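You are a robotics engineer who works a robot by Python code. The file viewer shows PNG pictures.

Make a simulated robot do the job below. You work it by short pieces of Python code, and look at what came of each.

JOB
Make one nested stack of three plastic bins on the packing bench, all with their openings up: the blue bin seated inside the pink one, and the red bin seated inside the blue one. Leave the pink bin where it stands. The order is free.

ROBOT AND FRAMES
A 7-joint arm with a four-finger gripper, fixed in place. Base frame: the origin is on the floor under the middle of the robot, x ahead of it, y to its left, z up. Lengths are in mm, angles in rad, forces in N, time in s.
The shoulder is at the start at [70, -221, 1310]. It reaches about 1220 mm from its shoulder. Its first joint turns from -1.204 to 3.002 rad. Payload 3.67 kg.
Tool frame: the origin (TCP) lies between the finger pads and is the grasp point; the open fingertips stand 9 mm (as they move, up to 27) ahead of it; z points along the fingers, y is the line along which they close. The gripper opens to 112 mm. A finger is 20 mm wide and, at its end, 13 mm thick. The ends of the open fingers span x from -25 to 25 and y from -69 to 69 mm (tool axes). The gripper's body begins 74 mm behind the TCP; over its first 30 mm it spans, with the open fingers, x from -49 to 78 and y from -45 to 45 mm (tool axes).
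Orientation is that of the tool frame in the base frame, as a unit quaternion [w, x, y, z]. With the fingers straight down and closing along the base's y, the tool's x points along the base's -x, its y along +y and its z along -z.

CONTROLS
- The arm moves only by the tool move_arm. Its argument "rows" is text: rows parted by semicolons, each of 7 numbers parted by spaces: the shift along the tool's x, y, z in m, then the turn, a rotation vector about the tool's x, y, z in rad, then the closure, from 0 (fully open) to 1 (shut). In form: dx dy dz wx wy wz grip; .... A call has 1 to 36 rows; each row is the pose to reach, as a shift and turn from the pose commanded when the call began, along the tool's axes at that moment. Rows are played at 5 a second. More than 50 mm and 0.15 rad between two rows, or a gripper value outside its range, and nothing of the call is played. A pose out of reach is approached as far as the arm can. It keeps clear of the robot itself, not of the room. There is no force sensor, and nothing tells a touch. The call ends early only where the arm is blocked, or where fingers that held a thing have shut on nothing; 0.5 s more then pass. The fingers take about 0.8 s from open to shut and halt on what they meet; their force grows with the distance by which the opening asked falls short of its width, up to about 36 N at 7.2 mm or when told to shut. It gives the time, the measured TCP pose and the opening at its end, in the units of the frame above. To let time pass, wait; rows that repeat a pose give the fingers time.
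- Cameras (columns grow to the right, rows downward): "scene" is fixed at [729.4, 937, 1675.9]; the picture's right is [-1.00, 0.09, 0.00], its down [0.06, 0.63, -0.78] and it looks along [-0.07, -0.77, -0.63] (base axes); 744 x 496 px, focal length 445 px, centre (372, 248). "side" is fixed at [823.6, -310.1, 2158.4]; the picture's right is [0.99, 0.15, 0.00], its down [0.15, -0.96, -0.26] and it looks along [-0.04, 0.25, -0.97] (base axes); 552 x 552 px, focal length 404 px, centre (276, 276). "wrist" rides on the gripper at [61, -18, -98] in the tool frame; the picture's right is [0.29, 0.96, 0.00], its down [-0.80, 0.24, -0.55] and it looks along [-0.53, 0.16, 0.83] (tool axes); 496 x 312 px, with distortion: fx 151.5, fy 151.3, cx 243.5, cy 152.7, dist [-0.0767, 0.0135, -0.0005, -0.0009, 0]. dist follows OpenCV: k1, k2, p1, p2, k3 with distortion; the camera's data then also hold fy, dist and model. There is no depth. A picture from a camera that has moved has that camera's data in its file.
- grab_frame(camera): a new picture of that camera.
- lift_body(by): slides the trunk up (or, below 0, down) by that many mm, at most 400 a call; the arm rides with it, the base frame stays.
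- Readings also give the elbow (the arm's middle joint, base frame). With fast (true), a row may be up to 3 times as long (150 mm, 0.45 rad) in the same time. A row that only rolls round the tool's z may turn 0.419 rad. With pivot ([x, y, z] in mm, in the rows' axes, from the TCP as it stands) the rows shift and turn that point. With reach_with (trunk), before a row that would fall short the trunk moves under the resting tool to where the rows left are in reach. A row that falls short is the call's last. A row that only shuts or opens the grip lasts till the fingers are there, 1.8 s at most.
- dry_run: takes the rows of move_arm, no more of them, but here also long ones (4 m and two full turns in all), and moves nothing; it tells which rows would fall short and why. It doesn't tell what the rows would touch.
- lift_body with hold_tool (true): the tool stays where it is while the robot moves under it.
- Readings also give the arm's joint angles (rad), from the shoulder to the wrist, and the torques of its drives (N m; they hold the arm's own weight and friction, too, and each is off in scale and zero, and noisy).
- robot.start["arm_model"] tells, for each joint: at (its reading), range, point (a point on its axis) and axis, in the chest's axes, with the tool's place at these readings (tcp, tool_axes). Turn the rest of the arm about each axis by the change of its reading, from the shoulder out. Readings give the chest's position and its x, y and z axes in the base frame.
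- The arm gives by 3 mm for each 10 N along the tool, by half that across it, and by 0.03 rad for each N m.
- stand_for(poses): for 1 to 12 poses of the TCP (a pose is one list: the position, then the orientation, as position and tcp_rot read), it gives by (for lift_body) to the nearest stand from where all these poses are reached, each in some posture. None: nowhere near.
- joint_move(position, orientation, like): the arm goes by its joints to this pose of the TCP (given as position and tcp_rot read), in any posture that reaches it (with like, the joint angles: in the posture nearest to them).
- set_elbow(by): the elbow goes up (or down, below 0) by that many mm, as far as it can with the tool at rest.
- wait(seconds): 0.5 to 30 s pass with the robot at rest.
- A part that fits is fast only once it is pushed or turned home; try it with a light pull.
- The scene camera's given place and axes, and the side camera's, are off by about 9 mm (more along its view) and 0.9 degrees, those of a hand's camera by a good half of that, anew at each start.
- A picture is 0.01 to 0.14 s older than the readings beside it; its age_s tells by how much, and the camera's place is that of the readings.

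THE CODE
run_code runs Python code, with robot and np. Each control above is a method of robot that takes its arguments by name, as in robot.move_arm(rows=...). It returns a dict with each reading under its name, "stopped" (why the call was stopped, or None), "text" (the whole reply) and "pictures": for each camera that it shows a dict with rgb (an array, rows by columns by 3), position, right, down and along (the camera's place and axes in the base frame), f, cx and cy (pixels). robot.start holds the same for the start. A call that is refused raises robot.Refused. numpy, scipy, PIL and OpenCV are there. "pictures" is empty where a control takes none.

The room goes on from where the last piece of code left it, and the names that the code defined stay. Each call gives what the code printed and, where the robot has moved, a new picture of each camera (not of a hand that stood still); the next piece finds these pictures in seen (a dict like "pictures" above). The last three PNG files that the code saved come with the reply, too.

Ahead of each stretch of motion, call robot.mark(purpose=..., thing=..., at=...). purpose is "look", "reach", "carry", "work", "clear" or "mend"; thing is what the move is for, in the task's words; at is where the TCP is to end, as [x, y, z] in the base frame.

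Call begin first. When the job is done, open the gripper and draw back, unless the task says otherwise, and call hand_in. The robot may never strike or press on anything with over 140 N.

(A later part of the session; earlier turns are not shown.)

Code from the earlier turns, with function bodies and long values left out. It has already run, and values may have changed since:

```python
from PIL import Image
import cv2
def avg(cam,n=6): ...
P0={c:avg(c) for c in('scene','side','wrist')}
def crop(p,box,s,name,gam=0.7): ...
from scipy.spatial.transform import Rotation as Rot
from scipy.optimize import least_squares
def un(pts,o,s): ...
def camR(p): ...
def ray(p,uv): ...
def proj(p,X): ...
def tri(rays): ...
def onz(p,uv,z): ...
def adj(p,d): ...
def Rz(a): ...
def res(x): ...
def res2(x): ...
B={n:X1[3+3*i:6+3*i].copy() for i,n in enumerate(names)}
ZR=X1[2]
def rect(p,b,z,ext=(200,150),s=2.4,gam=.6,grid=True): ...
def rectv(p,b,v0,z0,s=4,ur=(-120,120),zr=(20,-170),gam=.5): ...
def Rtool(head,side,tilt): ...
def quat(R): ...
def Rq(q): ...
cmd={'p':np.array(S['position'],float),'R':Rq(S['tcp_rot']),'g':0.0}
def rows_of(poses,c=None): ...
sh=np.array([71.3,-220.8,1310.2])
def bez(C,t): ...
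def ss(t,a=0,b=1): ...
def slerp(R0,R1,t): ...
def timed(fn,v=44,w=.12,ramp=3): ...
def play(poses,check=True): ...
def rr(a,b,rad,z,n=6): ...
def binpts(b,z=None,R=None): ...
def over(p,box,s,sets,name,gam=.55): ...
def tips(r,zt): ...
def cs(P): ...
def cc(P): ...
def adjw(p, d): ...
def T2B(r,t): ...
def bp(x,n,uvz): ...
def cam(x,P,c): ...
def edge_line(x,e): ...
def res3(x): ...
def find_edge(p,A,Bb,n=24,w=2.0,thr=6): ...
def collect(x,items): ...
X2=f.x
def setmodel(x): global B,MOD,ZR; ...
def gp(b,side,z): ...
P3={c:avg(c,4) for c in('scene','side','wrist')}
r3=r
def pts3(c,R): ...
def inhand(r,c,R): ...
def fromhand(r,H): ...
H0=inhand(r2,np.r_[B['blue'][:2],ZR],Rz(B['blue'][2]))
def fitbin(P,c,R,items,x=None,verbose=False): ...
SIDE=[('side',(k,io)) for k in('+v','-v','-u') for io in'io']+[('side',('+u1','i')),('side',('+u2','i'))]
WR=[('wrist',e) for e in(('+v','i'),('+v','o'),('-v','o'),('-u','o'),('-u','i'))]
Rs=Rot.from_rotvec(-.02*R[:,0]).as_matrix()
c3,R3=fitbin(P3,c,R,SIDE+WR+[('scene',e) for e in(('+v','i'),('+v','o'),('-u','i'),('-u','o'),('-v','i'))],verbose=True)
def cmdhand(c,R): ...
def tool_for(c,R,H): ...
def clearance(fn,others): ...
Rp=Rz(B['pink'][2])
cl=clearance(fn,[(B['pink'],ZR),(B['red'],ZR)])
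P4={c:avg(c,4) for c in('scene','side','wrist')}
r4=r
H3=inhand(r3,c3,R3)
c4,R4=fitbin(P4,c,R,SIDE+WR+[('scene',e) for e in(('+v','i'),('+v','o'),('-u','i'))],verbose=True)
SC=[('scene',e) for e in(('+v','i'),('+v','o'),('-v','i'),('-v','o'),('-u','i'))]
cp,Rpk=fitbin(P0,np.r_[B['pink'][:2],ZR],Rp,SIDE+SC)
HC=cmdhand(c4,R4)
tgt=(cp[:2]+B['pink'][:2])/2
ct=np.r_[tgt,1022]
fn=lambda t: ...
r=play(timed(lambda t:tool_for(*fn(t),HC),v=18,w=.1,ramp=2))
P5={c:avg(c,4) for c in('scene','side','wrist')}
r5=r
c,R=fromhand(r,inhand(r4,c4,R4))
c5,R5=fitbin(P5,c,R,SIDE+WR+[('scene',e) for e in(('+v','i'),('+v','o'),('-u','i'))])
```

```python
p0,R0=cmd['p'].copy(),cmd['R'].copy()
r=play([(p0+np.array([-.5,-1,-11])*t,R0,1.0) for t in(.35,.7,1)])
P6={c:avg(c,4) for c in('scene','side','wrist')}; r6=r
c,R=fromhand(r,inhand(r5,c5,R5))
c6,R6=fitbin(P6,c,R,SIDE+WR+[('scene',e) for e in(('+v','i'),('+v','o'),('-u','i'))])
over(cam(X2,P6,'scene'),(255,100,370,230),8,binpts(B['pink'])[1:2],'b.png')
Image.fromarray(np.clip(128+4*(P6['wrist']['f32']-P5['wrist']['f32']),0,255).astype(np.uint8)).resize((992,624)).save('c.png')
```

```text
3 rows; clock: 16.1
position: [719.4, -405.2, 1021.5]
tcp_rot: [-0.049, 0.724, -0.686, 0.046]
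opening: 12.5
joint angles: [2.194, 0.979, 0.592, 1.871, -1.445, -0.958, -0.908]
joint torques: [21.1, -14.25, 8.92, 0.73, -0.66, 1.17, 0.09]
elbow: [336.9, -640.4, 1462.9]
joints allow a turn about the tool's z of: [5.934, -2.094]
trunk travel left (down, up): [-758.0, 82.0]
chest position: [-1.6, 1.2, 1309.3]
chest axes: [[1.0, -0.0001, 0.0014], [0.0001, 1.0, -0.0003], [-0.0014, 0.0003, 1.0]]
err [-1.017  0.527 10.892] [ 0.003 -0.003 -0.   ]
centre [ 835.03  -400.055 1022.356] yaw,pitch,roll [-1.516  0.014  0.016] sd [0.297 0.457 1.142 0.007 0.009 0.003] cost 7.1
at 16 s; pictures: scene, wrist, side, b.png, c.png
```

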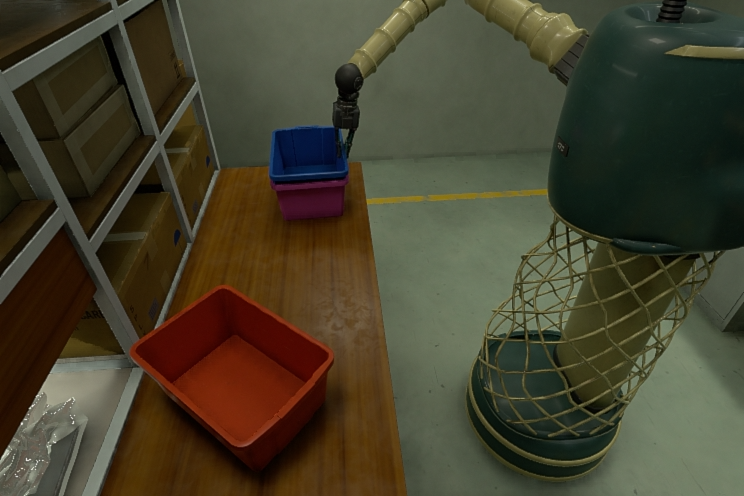

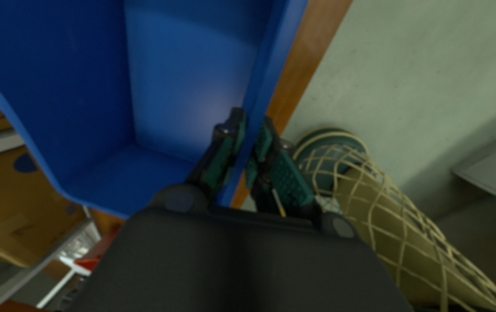

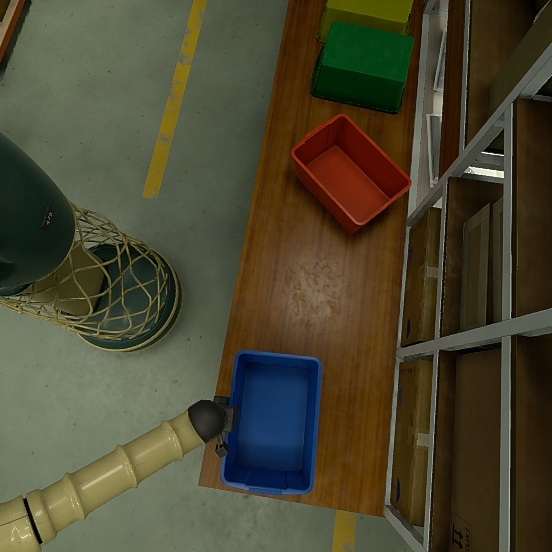

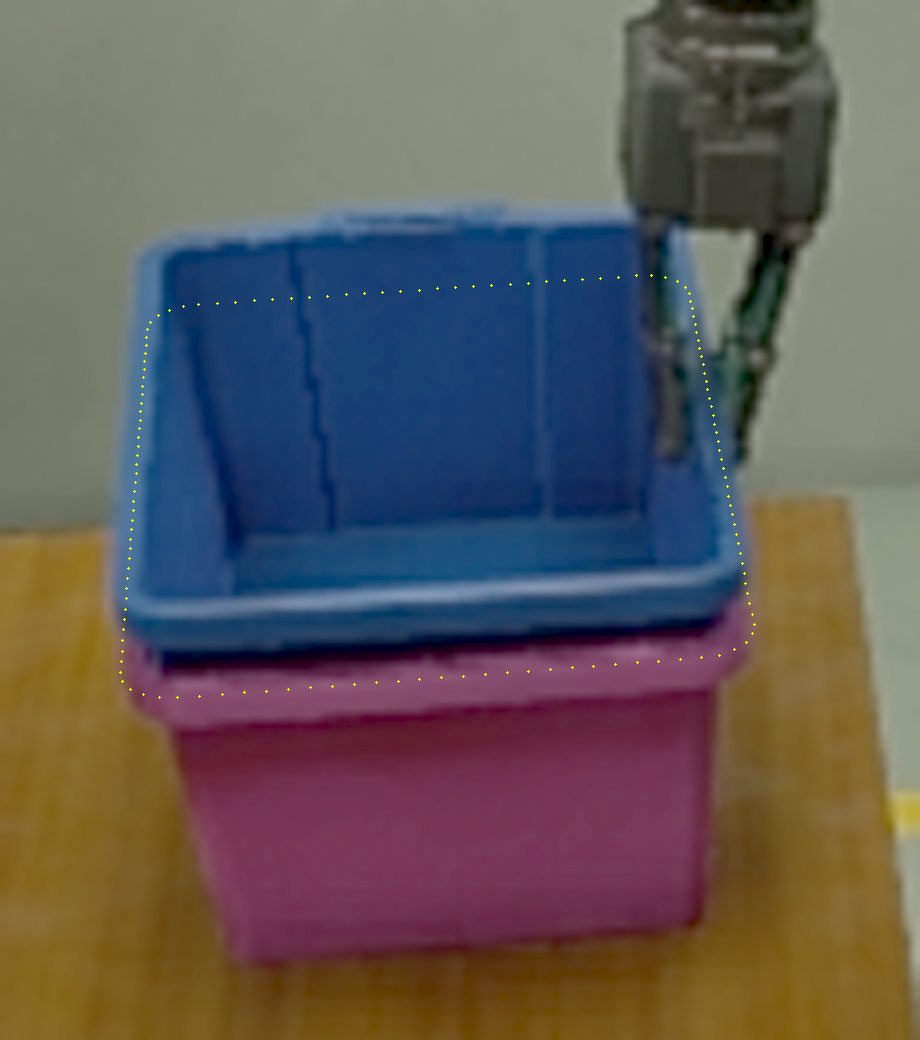

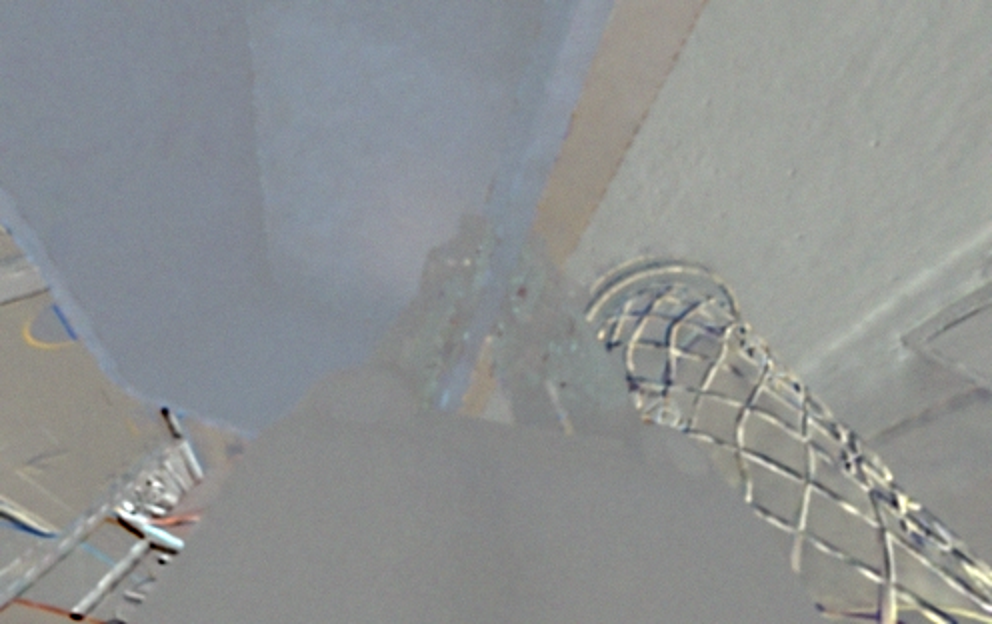

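```python
p0,R0=cmd['p'].copy(),cmd['R'].copy(); p1=p0+[0,.3,10.5]
robot.mark(purpose='clear',thing='blue bin',at=[float(a) for a in p1-R0[:,2]*70])
r=play([(p0+(p1-p0)*.6,R0,1.0),(p1,R0,.88),(p1,R0,.62)])
P7={c:avg(c,4) for c in('scene','side','wrist')}; r7=r
over(cam(X2,P7,'scene'),(255,100,370,230),8,binpts(B['pink'])[1:2]+pts3(c6,R6)[1:2],'b.png')
over(cam(X2,P7,'wrist'),(0,0,496,312),3,pts3(c6,R6),'c.png')
```

```text
3 rows; clock: 17.9
position: [721.1, -406.2, 1020.3]
tcp_rot: [-0.047, 0.724, -0.686, 0.045]
opening: 42.0
joint angles: [2.199, 0.979, 0.588, 1.873, -1.44, -0.96, -0.909]
joint torques: [33.5, -17.03, 19.12, -1.54, -0.3, 0.74, 0.18]
elbow: [336.9, -643.4, 1466.5]
joints allow a turn about the tool's z of: [5.76, -2.094]
trunk travel left (down, up): [-758.0, 82.0]
chest position: [0.5, -0.7, 1311.0]
chest axes: [[1.0, 0.0, -0.0003], [0.0, 1.0, 0.0007], [0.0003, -0.0007, 1.0]]
err [ 0.683 -0.773 -0.808] [ 0.001  0.001 -0.001]
at 18 s; pictures: scene, wrist, side, b.png, c.png
```

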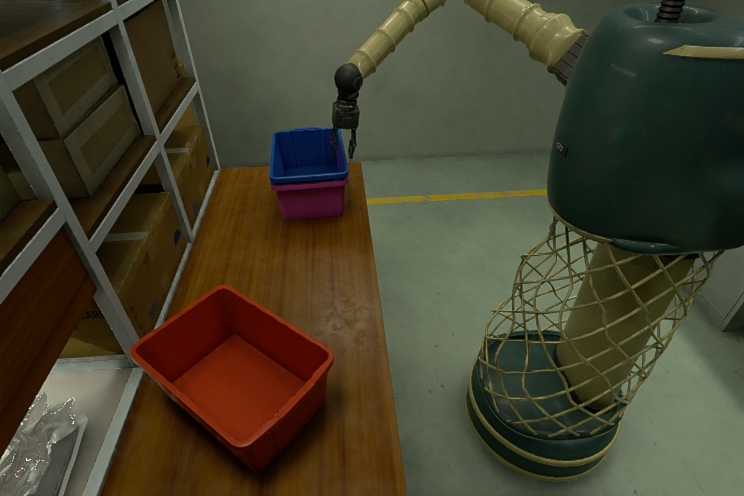

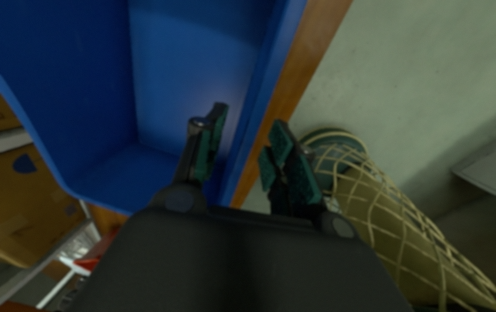

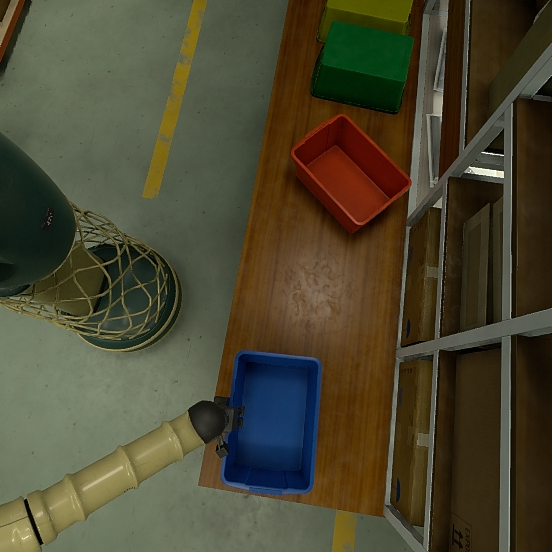

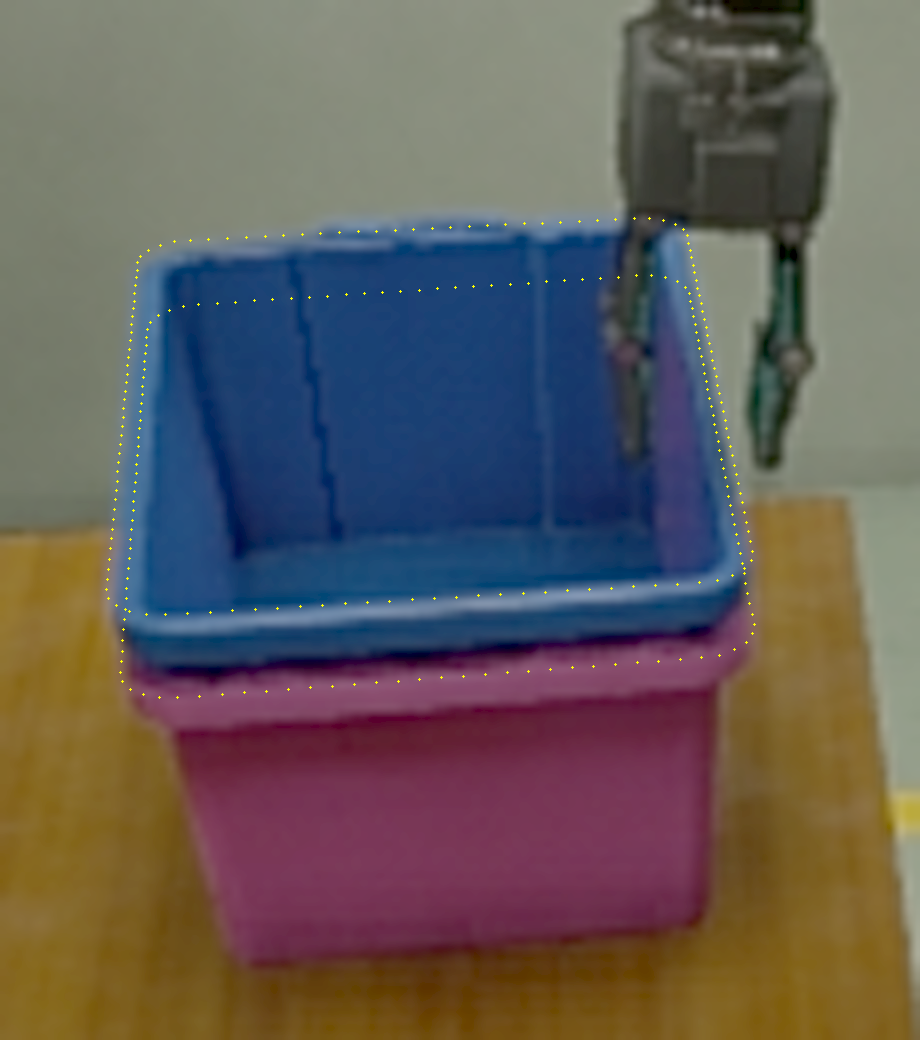

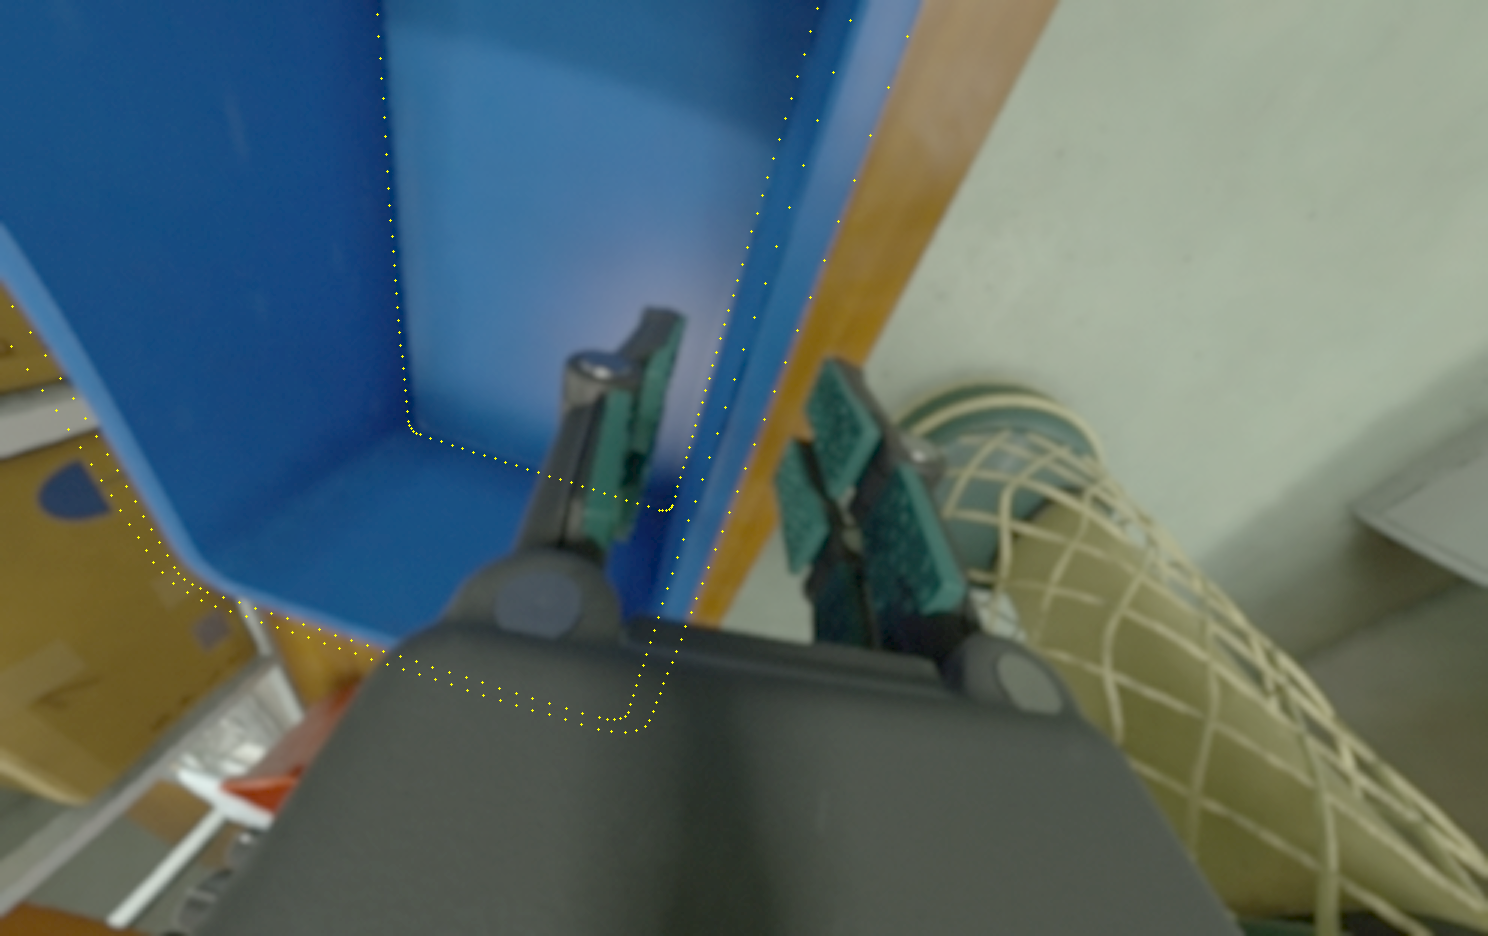

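```python
c7,R7=fitbin(P7,np.r_[835.5,-401.5,1016],Rp,SIDE+WR+[('scene',e) for e in(('+v','i'),('+v','o'),('-u','i'),('-v','o'))],verbose=True)
over(cam(X2,P7,'wrist'),(0,0,496,312),3,pts3(c7,R7),'c.png')
def endview(P,name,x=None):
    p=cam(X2,P,'scene'); s=4; v=np.arange(140,-140,-1/s); z=np.arange(80,-60,-1/s); V,Z=np.meshgrid(v,z)
    X=np.c_[0*V.ravel()-171,V.ravel(),Z.ravel()]@Rp.T+np.r_[B['pink'][:2],ZR]
    uv=proj(p,X).astype(np.float32).reshape(*V.shape,2); im=cv2.remap(p['rgb'],uv[...,0],uv[...,1],cv2.INTER_CUBIC); im=(255*(im/255.)**.5).astype(np.uint8)
    for zz in range(-50,80,10):
        for vv in range(0,1120,40): cv2.circle(im,(vv,(80-zz)*s),2 if zz==0 else 1,(255,255,0),-1)
    Image.fromarray(im).save(name)
endview(P7,'b.png')
```

```text
side ('+v', 'i') 24 -0.04 0.15
side ('+v', 'o') 24 -0.33 0.15
side ('-v', 'i') 17 0.08 0.39
side ('-v', 'o') 15 -0.29 0.28
side ('-u', 'i') 24 -0.35 0.16
side ('-u', 'o') 24 0.32 0.15
side ('+u1', 'i') 24 0.08 0.1
side ('+u2', 'i') 24 -0.07 0.1
wrist ('+v', 'i') 10 1.28 0.37
wrist ('+v', 'o') 6 -0.97 0.22
wrist ('-v', 'o') 5 0.74 0.26
wrist ('-u', 'o') 9 -0.83 0.29
wrist ('-u', 'i') 5 0.12 0.17
scene ('+v', 'i') 24 0.11 0.16
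scene ('+v', 'o') 21 0.08 0.19
scene ('-u', 'i') 24 -0.09 0.06
scene ('-v', 'o') 24 -0.29 0.21
centre [ 835.374 -400.586 1016.615] yaw,pitch,roll [-1.516  0.014 -0.003] sd [0.34  0.474 1.256 0.008 0.009 0.003] cost 9.4
at 18 s; pictures: c.png, b.png
```

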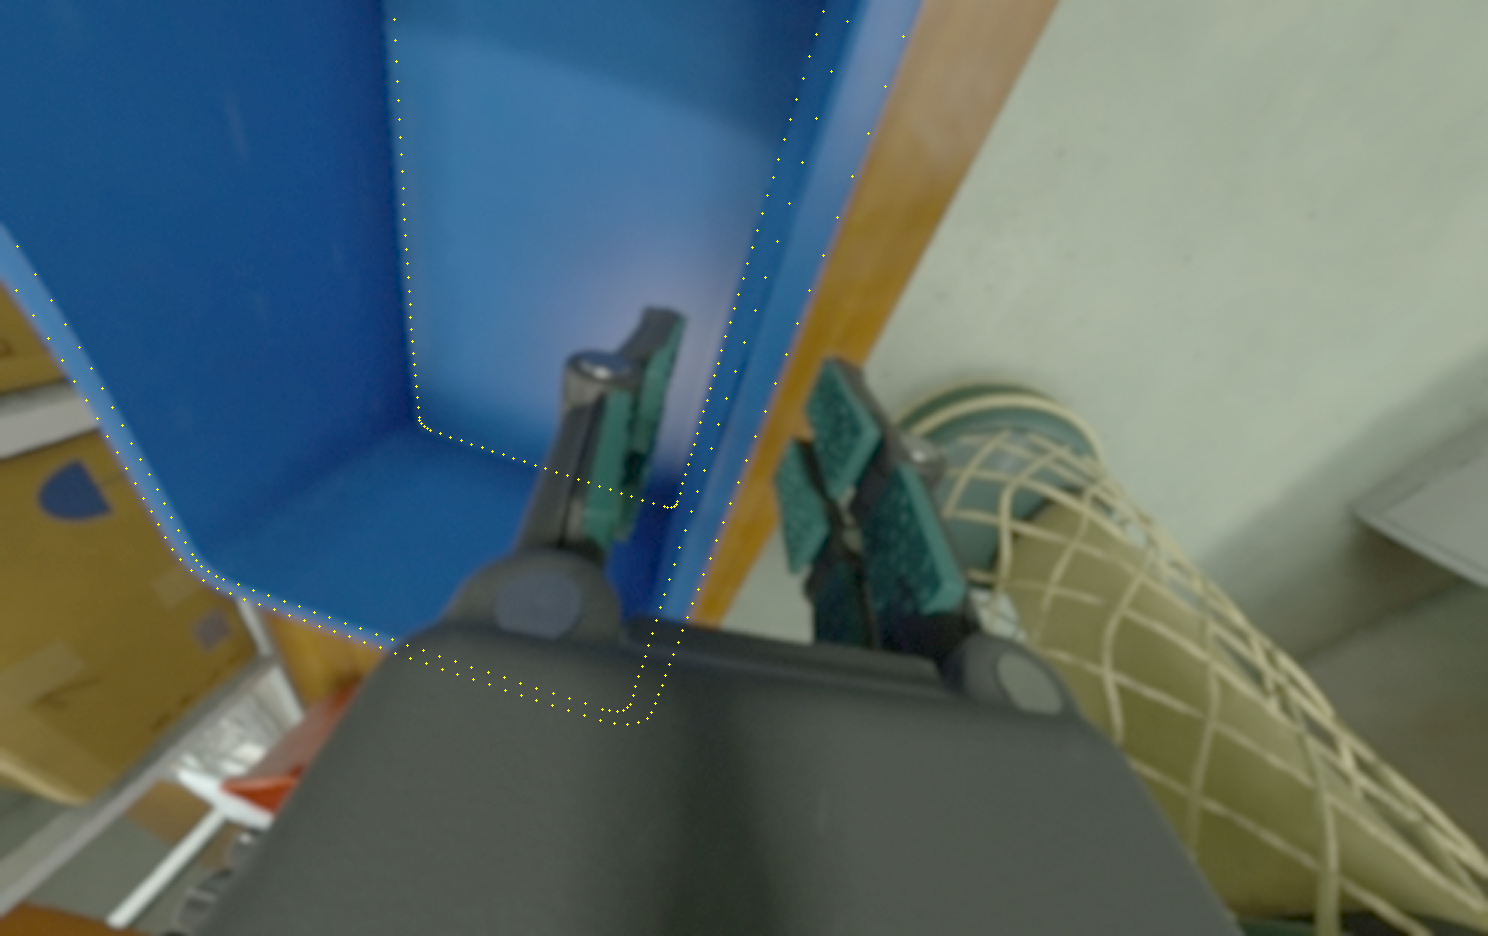

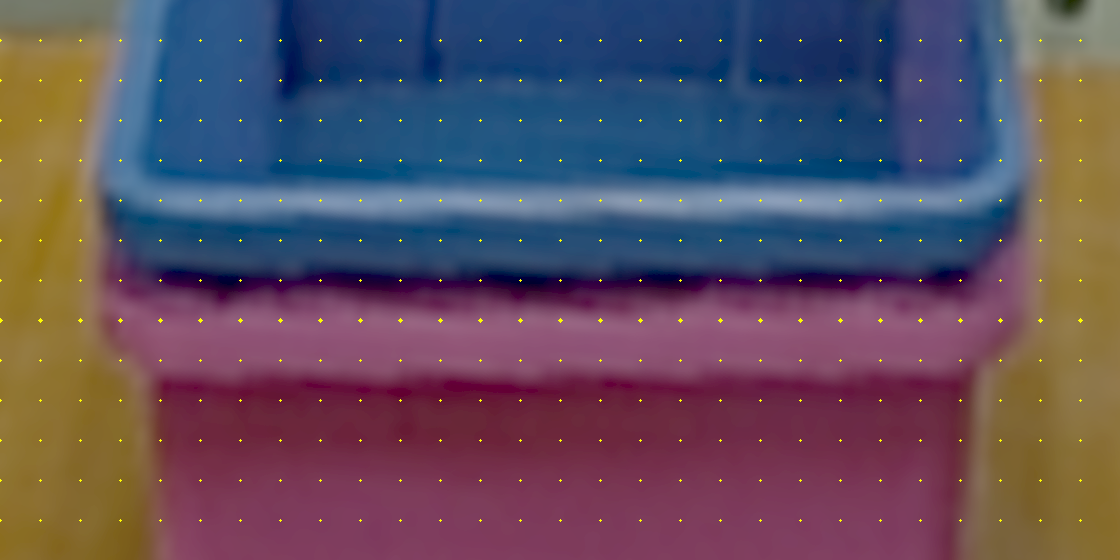

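```python
p0,R0=cmd['p'].copy(),cmd['R'].copy()
Rr=Rtool(B['red'][2],1,.105); gr=gp(B['red'],1,998.0)+Rz(B['red'][2])@[0,.3,0]; p1=gr-Rr[:,2]*50
robot.mark(purpose='reach',thing='red bin',at=[float(a) for a in gr])
C=[p0,p0-R0[:,2]*90,p0-R0[:,2]*150,p1-Rr[:,2]*90,p1]
fn=lambda t:(bez(C,t),slerp(R0,Rr,ss(t,.16,.97)),.62-.17*ss(t,0,.15))
for t in(.05,.1,.15,.2,.3,.5,.8,.9): print(t,fn(t)[0])
print(Rot.from_matrix(R0.T@Rr).as_rotvec())
r=play(timed(fn,v=44,w=.14,ramp=2))
P8={c:avg(c,4) for c in('scene','side','wrist')}; r8=r
over(cam(X2,P8,'wrist'),(0,0,496,312),3,binpts(B['red']),'c.png')
```

```text
0.05 [ 718.208 -405.187 1038.477]
0.1 [ 716.606 -403.044 1054.775]
0.15 [ 716.03  -397.382 1069.837]
0.2 [ 716.816 -386.899 1083.512]
0.3 [ 723.428 -347.814 1106.177]
0.5 [ 759.027 -188.981 1129.875]
0.8 [ 846.844  164.687 1104.699]
0.9 [ 870.649  255.523 1079.981]
[-0.118  0.03   2.349]
23 rows; clock: 23.6
position: [882.5, 294.6, 1046.4]
tcp_rot: [0.018, 0.352, 0.935, 0.049]
opening: 60.1
joint angles: [1.874, -0.307, 0.73, 0.853, -0.667, -1.059, 1.55]
joint torques: [48.96, 9.4, 9.3, -9.39, -0.2, 0.95, 0.19]
elbow: [544.2, -41.4, 1429.3]
joints allow a turn about the tool's z of: [1.222, -4.712]
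trunk travel left (down, up): [-758.0, 82.0]
chest position: [0.9, -0.5, 1310.6]
chest axes: [[1.0, 0.0001, -0.0002], [-0.0001, 1.0, 0.0001], [0.0002, -0.0001, 1.0]]
err [ 0.594  0.378 -1.325] [0.    0.001 0.001]
at 24 s; pictures: scene, wrist, side, c.png
```

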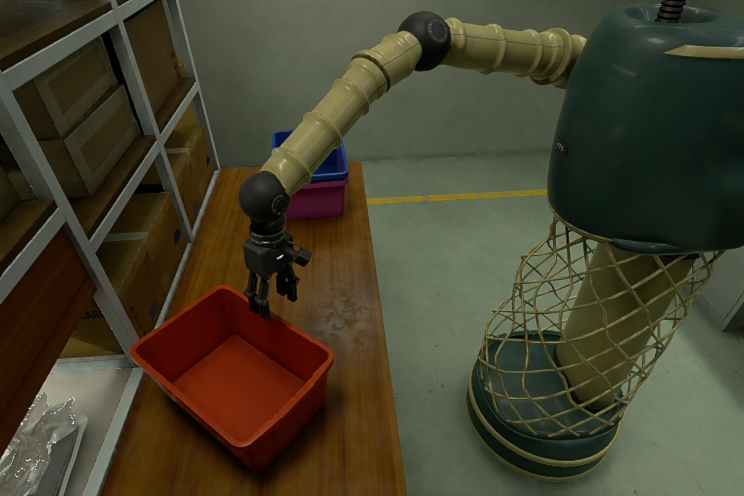

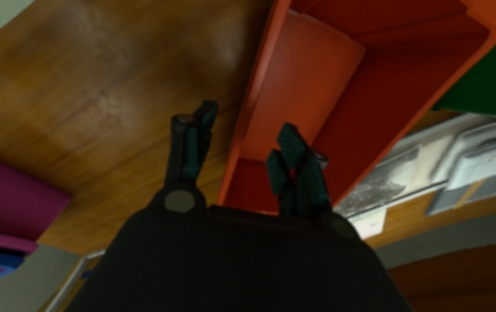

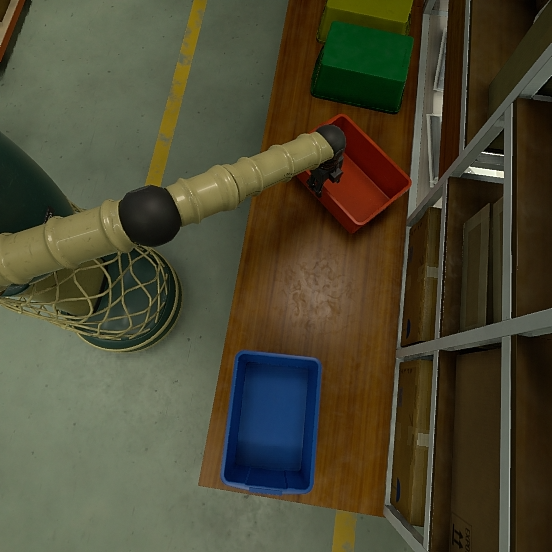

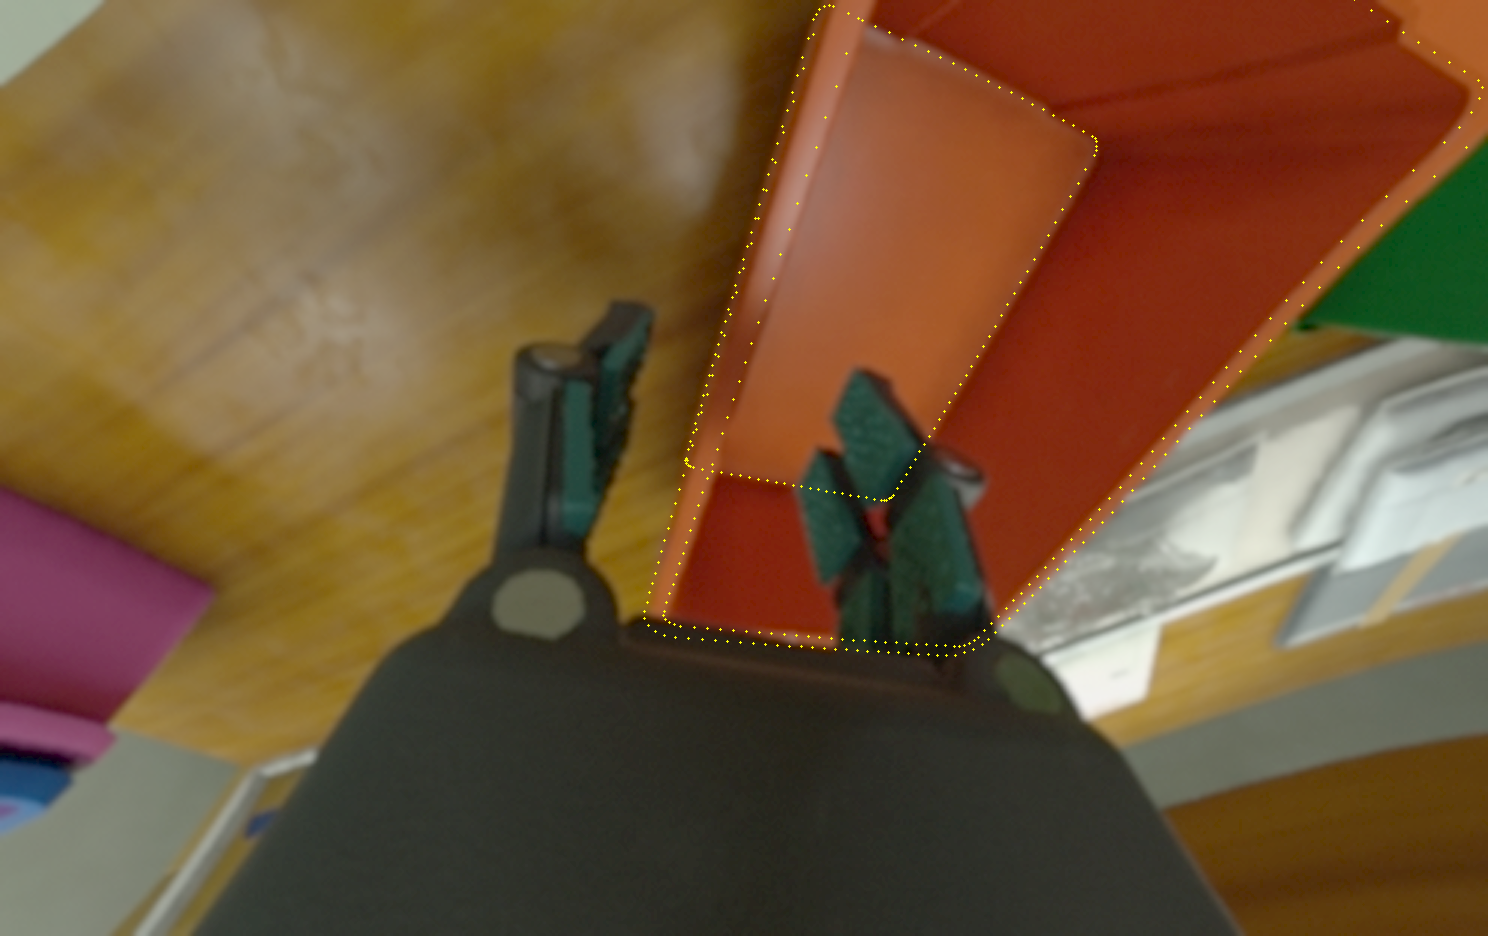

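```python
p0,R0=cmd['p'].copy(),cmd['R'].copy()
ps=timed(lambda t:(p0+(gr-p0)*t,Rr,.45+.2*t),v=22,ramp=1)
r=play(ps+[(gr,Rr,.8),(gr,Rr,1.0)]); r9=r
assert 9<r['opening']<16
H0=inhand(r9,np.r_[B['red'][:2],ZR],Rz(B['red'][2]))
robot.mark(purpose='carry',thing='red bin',at=[float(a) for a in gp(B['pink'],1,1050)])
p0=cmd['p'].copy(); p1=p0+[-25,-30,120]
r=play(timed(lambda t:(bez([p0,p0+[0,0,70],p1],t),Rr,1.0),v=32,ramp=3))
P10={c:avg(c,4) for c in('scene','side','wrist')}; r10=r
c,R=fromhand(r,H0); Rs=Rot.from_rotvec(.015*R[:,0]).as_matrix(); c=r['position']+Rs@(c-r['position']); R=Rs@R
WR2=[('wrist',e) for e in(('-v','i'),('-v','o'),('+v','o'))]
c10,R10=fitbin(P10,c,R,SIDE+WR2+[('scene',e) for e in(('+v','i'),('+v','o'),('-u','i'),('-u','o'),('-v','i'))],verbose=True)
print(inhand(r10,c10,R10),H0)
over(cam(X2,P10,'wrist'),(0,0,496,312),3,pts3(c10,R10),'c.png')
over(cam(X2,P10,'scene'),(100,210,360,440),4,pts3(c10,R10),'b.png')
over(cam(X2,P10,'side'),(270,90,430,240),6,pts3(c10,R10),'a.png')
```

```text
6 rows; clock: 26.4
position: [885.2, 296.5, 996.0]
tcp_rot: [0.017, 0.351, 0.935, 0.05]
opening: 12.5
joint angles: [1.798, -0.323, 0.716, 0.806, -0.695, -1.035, 1.545]
joint torques: [48.72, 7.49, 9.35, -9.96, -0.3, 0.59, -0.07]
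elbow: [548.9, -33.7, 1391.4]
joints allow a turn about the tool's z of: [1.222, -4.712]
trunk travel left (down, up): [-758.0, 82.0]
chest position: [1.1, -0.4, 1310.2]
chest axes: [[1.0, 0.0, -0.0003], [0.0, 1.0, 0.0], [0.0003, 0.0, 1.0]]
err [-0.165 -1.658 -2.   ] [0.003 0.002 0.003]
8 rows; clock: 28.4
position: [861.3, 268.3, 1117.0]
tcp_rot: [0.017, 0.352, 0.935, 0.045]
opening: 12.5
joint angles: [2.014, -0.234, 0.768, 1.018, -0.651, -1.07, 1.58]
joint torques: [49.1, 12.73, 11.14, -12.3, -0.17, 1.09, 0.08]
elbow: [533.3, -77.1, 1499.5]
joints allow a turn about the tool's z of: [1.571, -4.712]
trunk travel left (down, up): [-758.0, 82.0]
chest position: [0.0, -0.3, 1310.3]
chest axes: [[1.0, 0.0, -0.0005], [0.0, 1.0, 0.0], [0.0005, 0.0, 1.0]]
err [ 0.935  0.142 -1.   ] [-0.007  0.006  0.001]
side ('+v', 'i') 12 -0.48 0.24
side ('+v', 'o') 12 0.0 0.14
side ('-v', 'i') 24 -0.21 0.18
side ('-v', 'o') 23 0.11 0.16
side ('-u', 'i') 24 -0.15 0.38
side ('-u', 'o') 23 0.29 0.37
side ('+u2', 'i') 24 0.0 0.02
wrist ('-v', 'o') 11 -1.2 0.32
wrist ('+v', 'o') 10 1.2 0.12
scene ('+v', 'i') 20 0.11 0.41
scene ('+v', 'o') 21 0.11 0.17
scene ('-u', 'i') 24 0.15 0.11
scene ('-u', 'o') 23 -0.3 0.19
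scene ('-v', 'i') 24 -0.49 0.25
centre [ 936.638  354.719 1109.416] yaw,pitch,roll [2.416 0.001 0.031] sd [0.439 0.394 0.429 0.004 0.004 0.004] cost 12.1
(array([  0.359, 113.387,  18.564]), array([[ 1.   ,  0.005,  0.   ],
       [ 0.005, -0.992,  0.127],
       [ 0.001, -0.127, -0.992]])) (array([  0.623, 115.41 ,  17.93 ]), array([[ 1.   ,  0.003,  0.003],
       [ 0.002, -0.994,  0.105],
       [ 0.004, -0.105, -0.994]]))
at 28 s; pictures: scene, wrist, side, c.png, b.png, a.png
```

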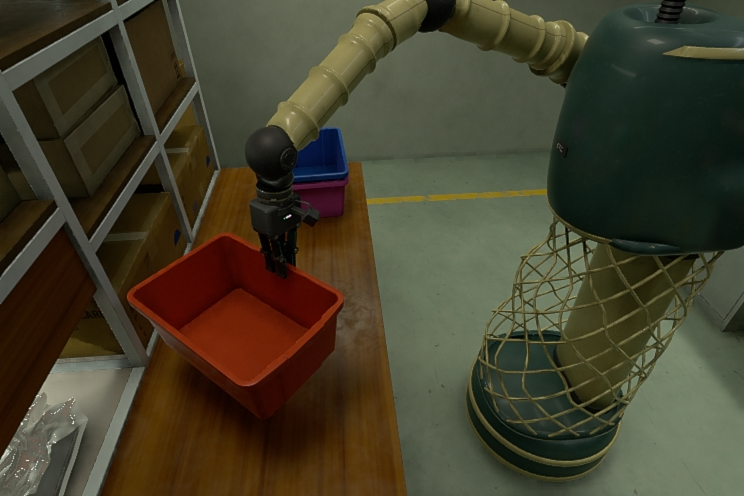

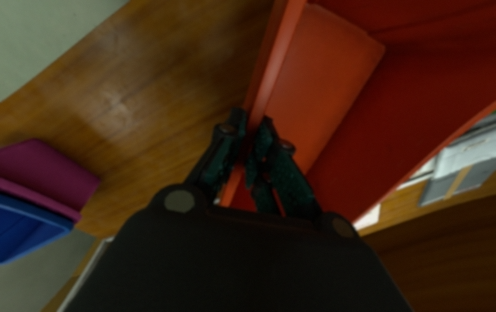

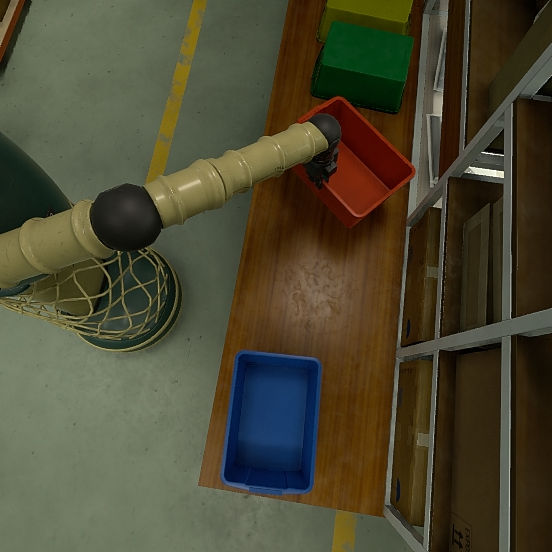

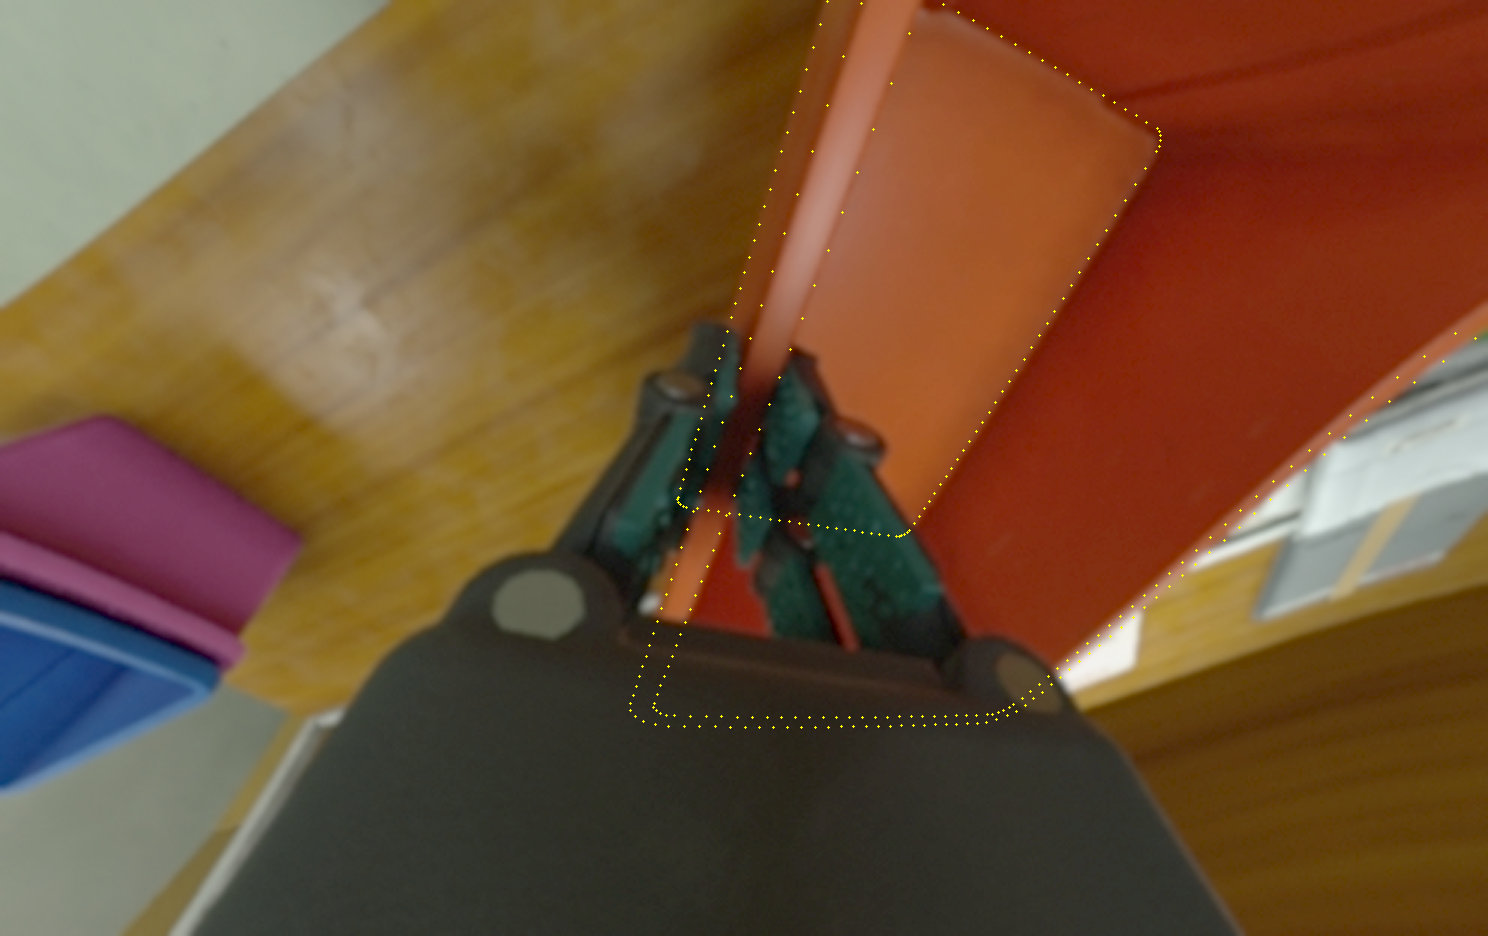

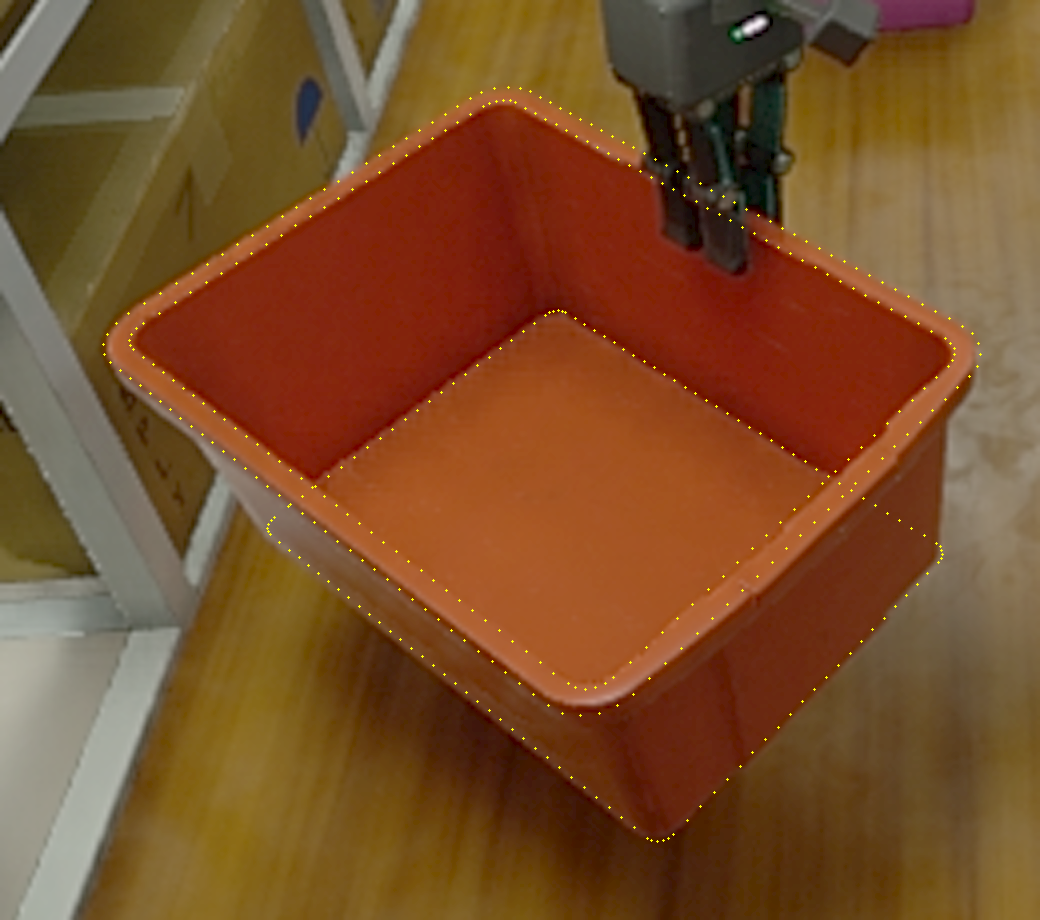

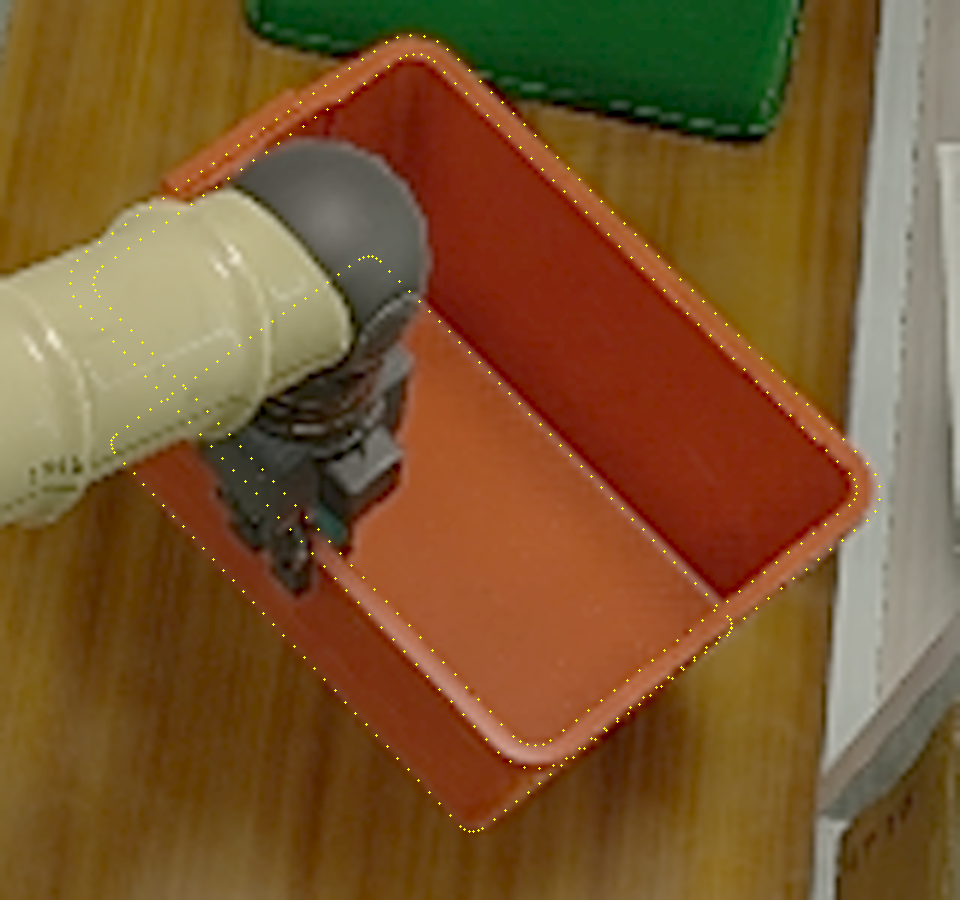

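```python
HC=cmdhand(c10,R10); tgt=np.array([835.4,-401.0]); ct=np.r_[tgt,1187]
fn=lambda t:(bez([c10,c10+[-60,-90,70],[835,-150,1215],ct+[0,15,30],ct],t),slerp(R10,Rp,ss(t,0,.9)))
cl=clearance(fn,[(B['pink'],1018)]); print(cl); assert cl[0]>20 and cl[1]<1150
w=[np.linalg.norm(a[0]-221.5*a[1][:,2]-sh) for a in[tool_for(*fn(t),HC) for t in np.linspace(0,1,21)]]; print(np.round(w)); assert max(w)<955
r=play(timed(lambda t:tool_for(*fn(t),HC),v=38,w=.12,ramp=3))
P11={c:avg(c,4) for c in('scene','side','wrist')}; r11=r
c,R=fromhand(r,inhand(r10,c10,R10)); print(c)
c11,R11=fitbin(P11,c,R,SIDE+WR2+SC,verbose=True)
over(cam(X2,P11,'scene'),(240,50,390,230),6,pts3(c11,R11)+pts3(c7,R7)[:2],'b.png')
over(cam(X2,P11,'side'),(195,335,345,525),6,pts3(c11,R11)+pts3(c7,R7)[:1],'a.png')
```

```text
(np.float64(24.0), np.float64(1143.9039985514712))
[907. 886. 865. 846. 831. 823. 822. 829. 842. 859. 876. 892. 905. 915. 921. 924. 926. 927. 929. 931. 931.]
26 rows; clock: 34.1
position: [950.1, -394.6, 1190.6]
tcp_rot: [0.049, 0.726, -0.684, -0.047]
opening: 12.5
joint angles: [1.922, 0.559, 0.986, 0.904, -1.072, -1.593, -1.4]
joint torques: [52.71, -3.13, 14.59, -5.6, -0.2, -0.03, 0.34]
elbow: [505.2, -471.3, 1447.8]
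joints allow a turn about the tool's z of: [5.061, -1.571]
trunk travel left (down, up): [-758.0, 82.0]
chest position: [1.1, -0.3, 1308.4]
chest axes: [[1.0, 0.0001, -0.0003], [-0.0001, 1.0, 0.0008], [0.0003, -0.0008, 1.0]]
err [-0.692 -0.238 -1.354] [ 0.002 -0.     0.001]
[ 835.467 -401.782 1187.572]
side ('+v', 'i') 18 -0.04 0.34
side ('+v', 'o') 13 0.04 0.26
side ('-v', 'i') 15 -0.23 0.17
side ('-v', 'o') 14 -0.49 0.22
side ('-u', 'i') 24 -0.57 0.24
side ('-u', 'o') 24 0.46 0.17
side ('+u1', 'i') 24 -0.35 0.1
side ('+u2', 'i') 24 -0.4 0.12
wrist ('-v', 'i') 13 -0.98 0.41
wrist ('-v', 'o') 9 1.01 0.43
wrist ('+v', 'o') 7 2.01 0.33
scene ('+v', 'i') 9 0.11 0.32
scene ('+v', 'o') 19 0.39 0.3
scene ('-v', 'i') 24 -0.13 0.13
scene ('-v', 'o') 24 -0.36 0.14
scene ('-u', 'i') 23 0.14 0.39
centre [ 836.212 -404.127 1188.042] yaw,pitch,roll [-1.51   0.009  0.014] sd [0.354 0.474 0.989 0.007 0.01  0.003] cost 19.1
at 34 s; pictures: scene, wrist, side, b.png, a.png
```

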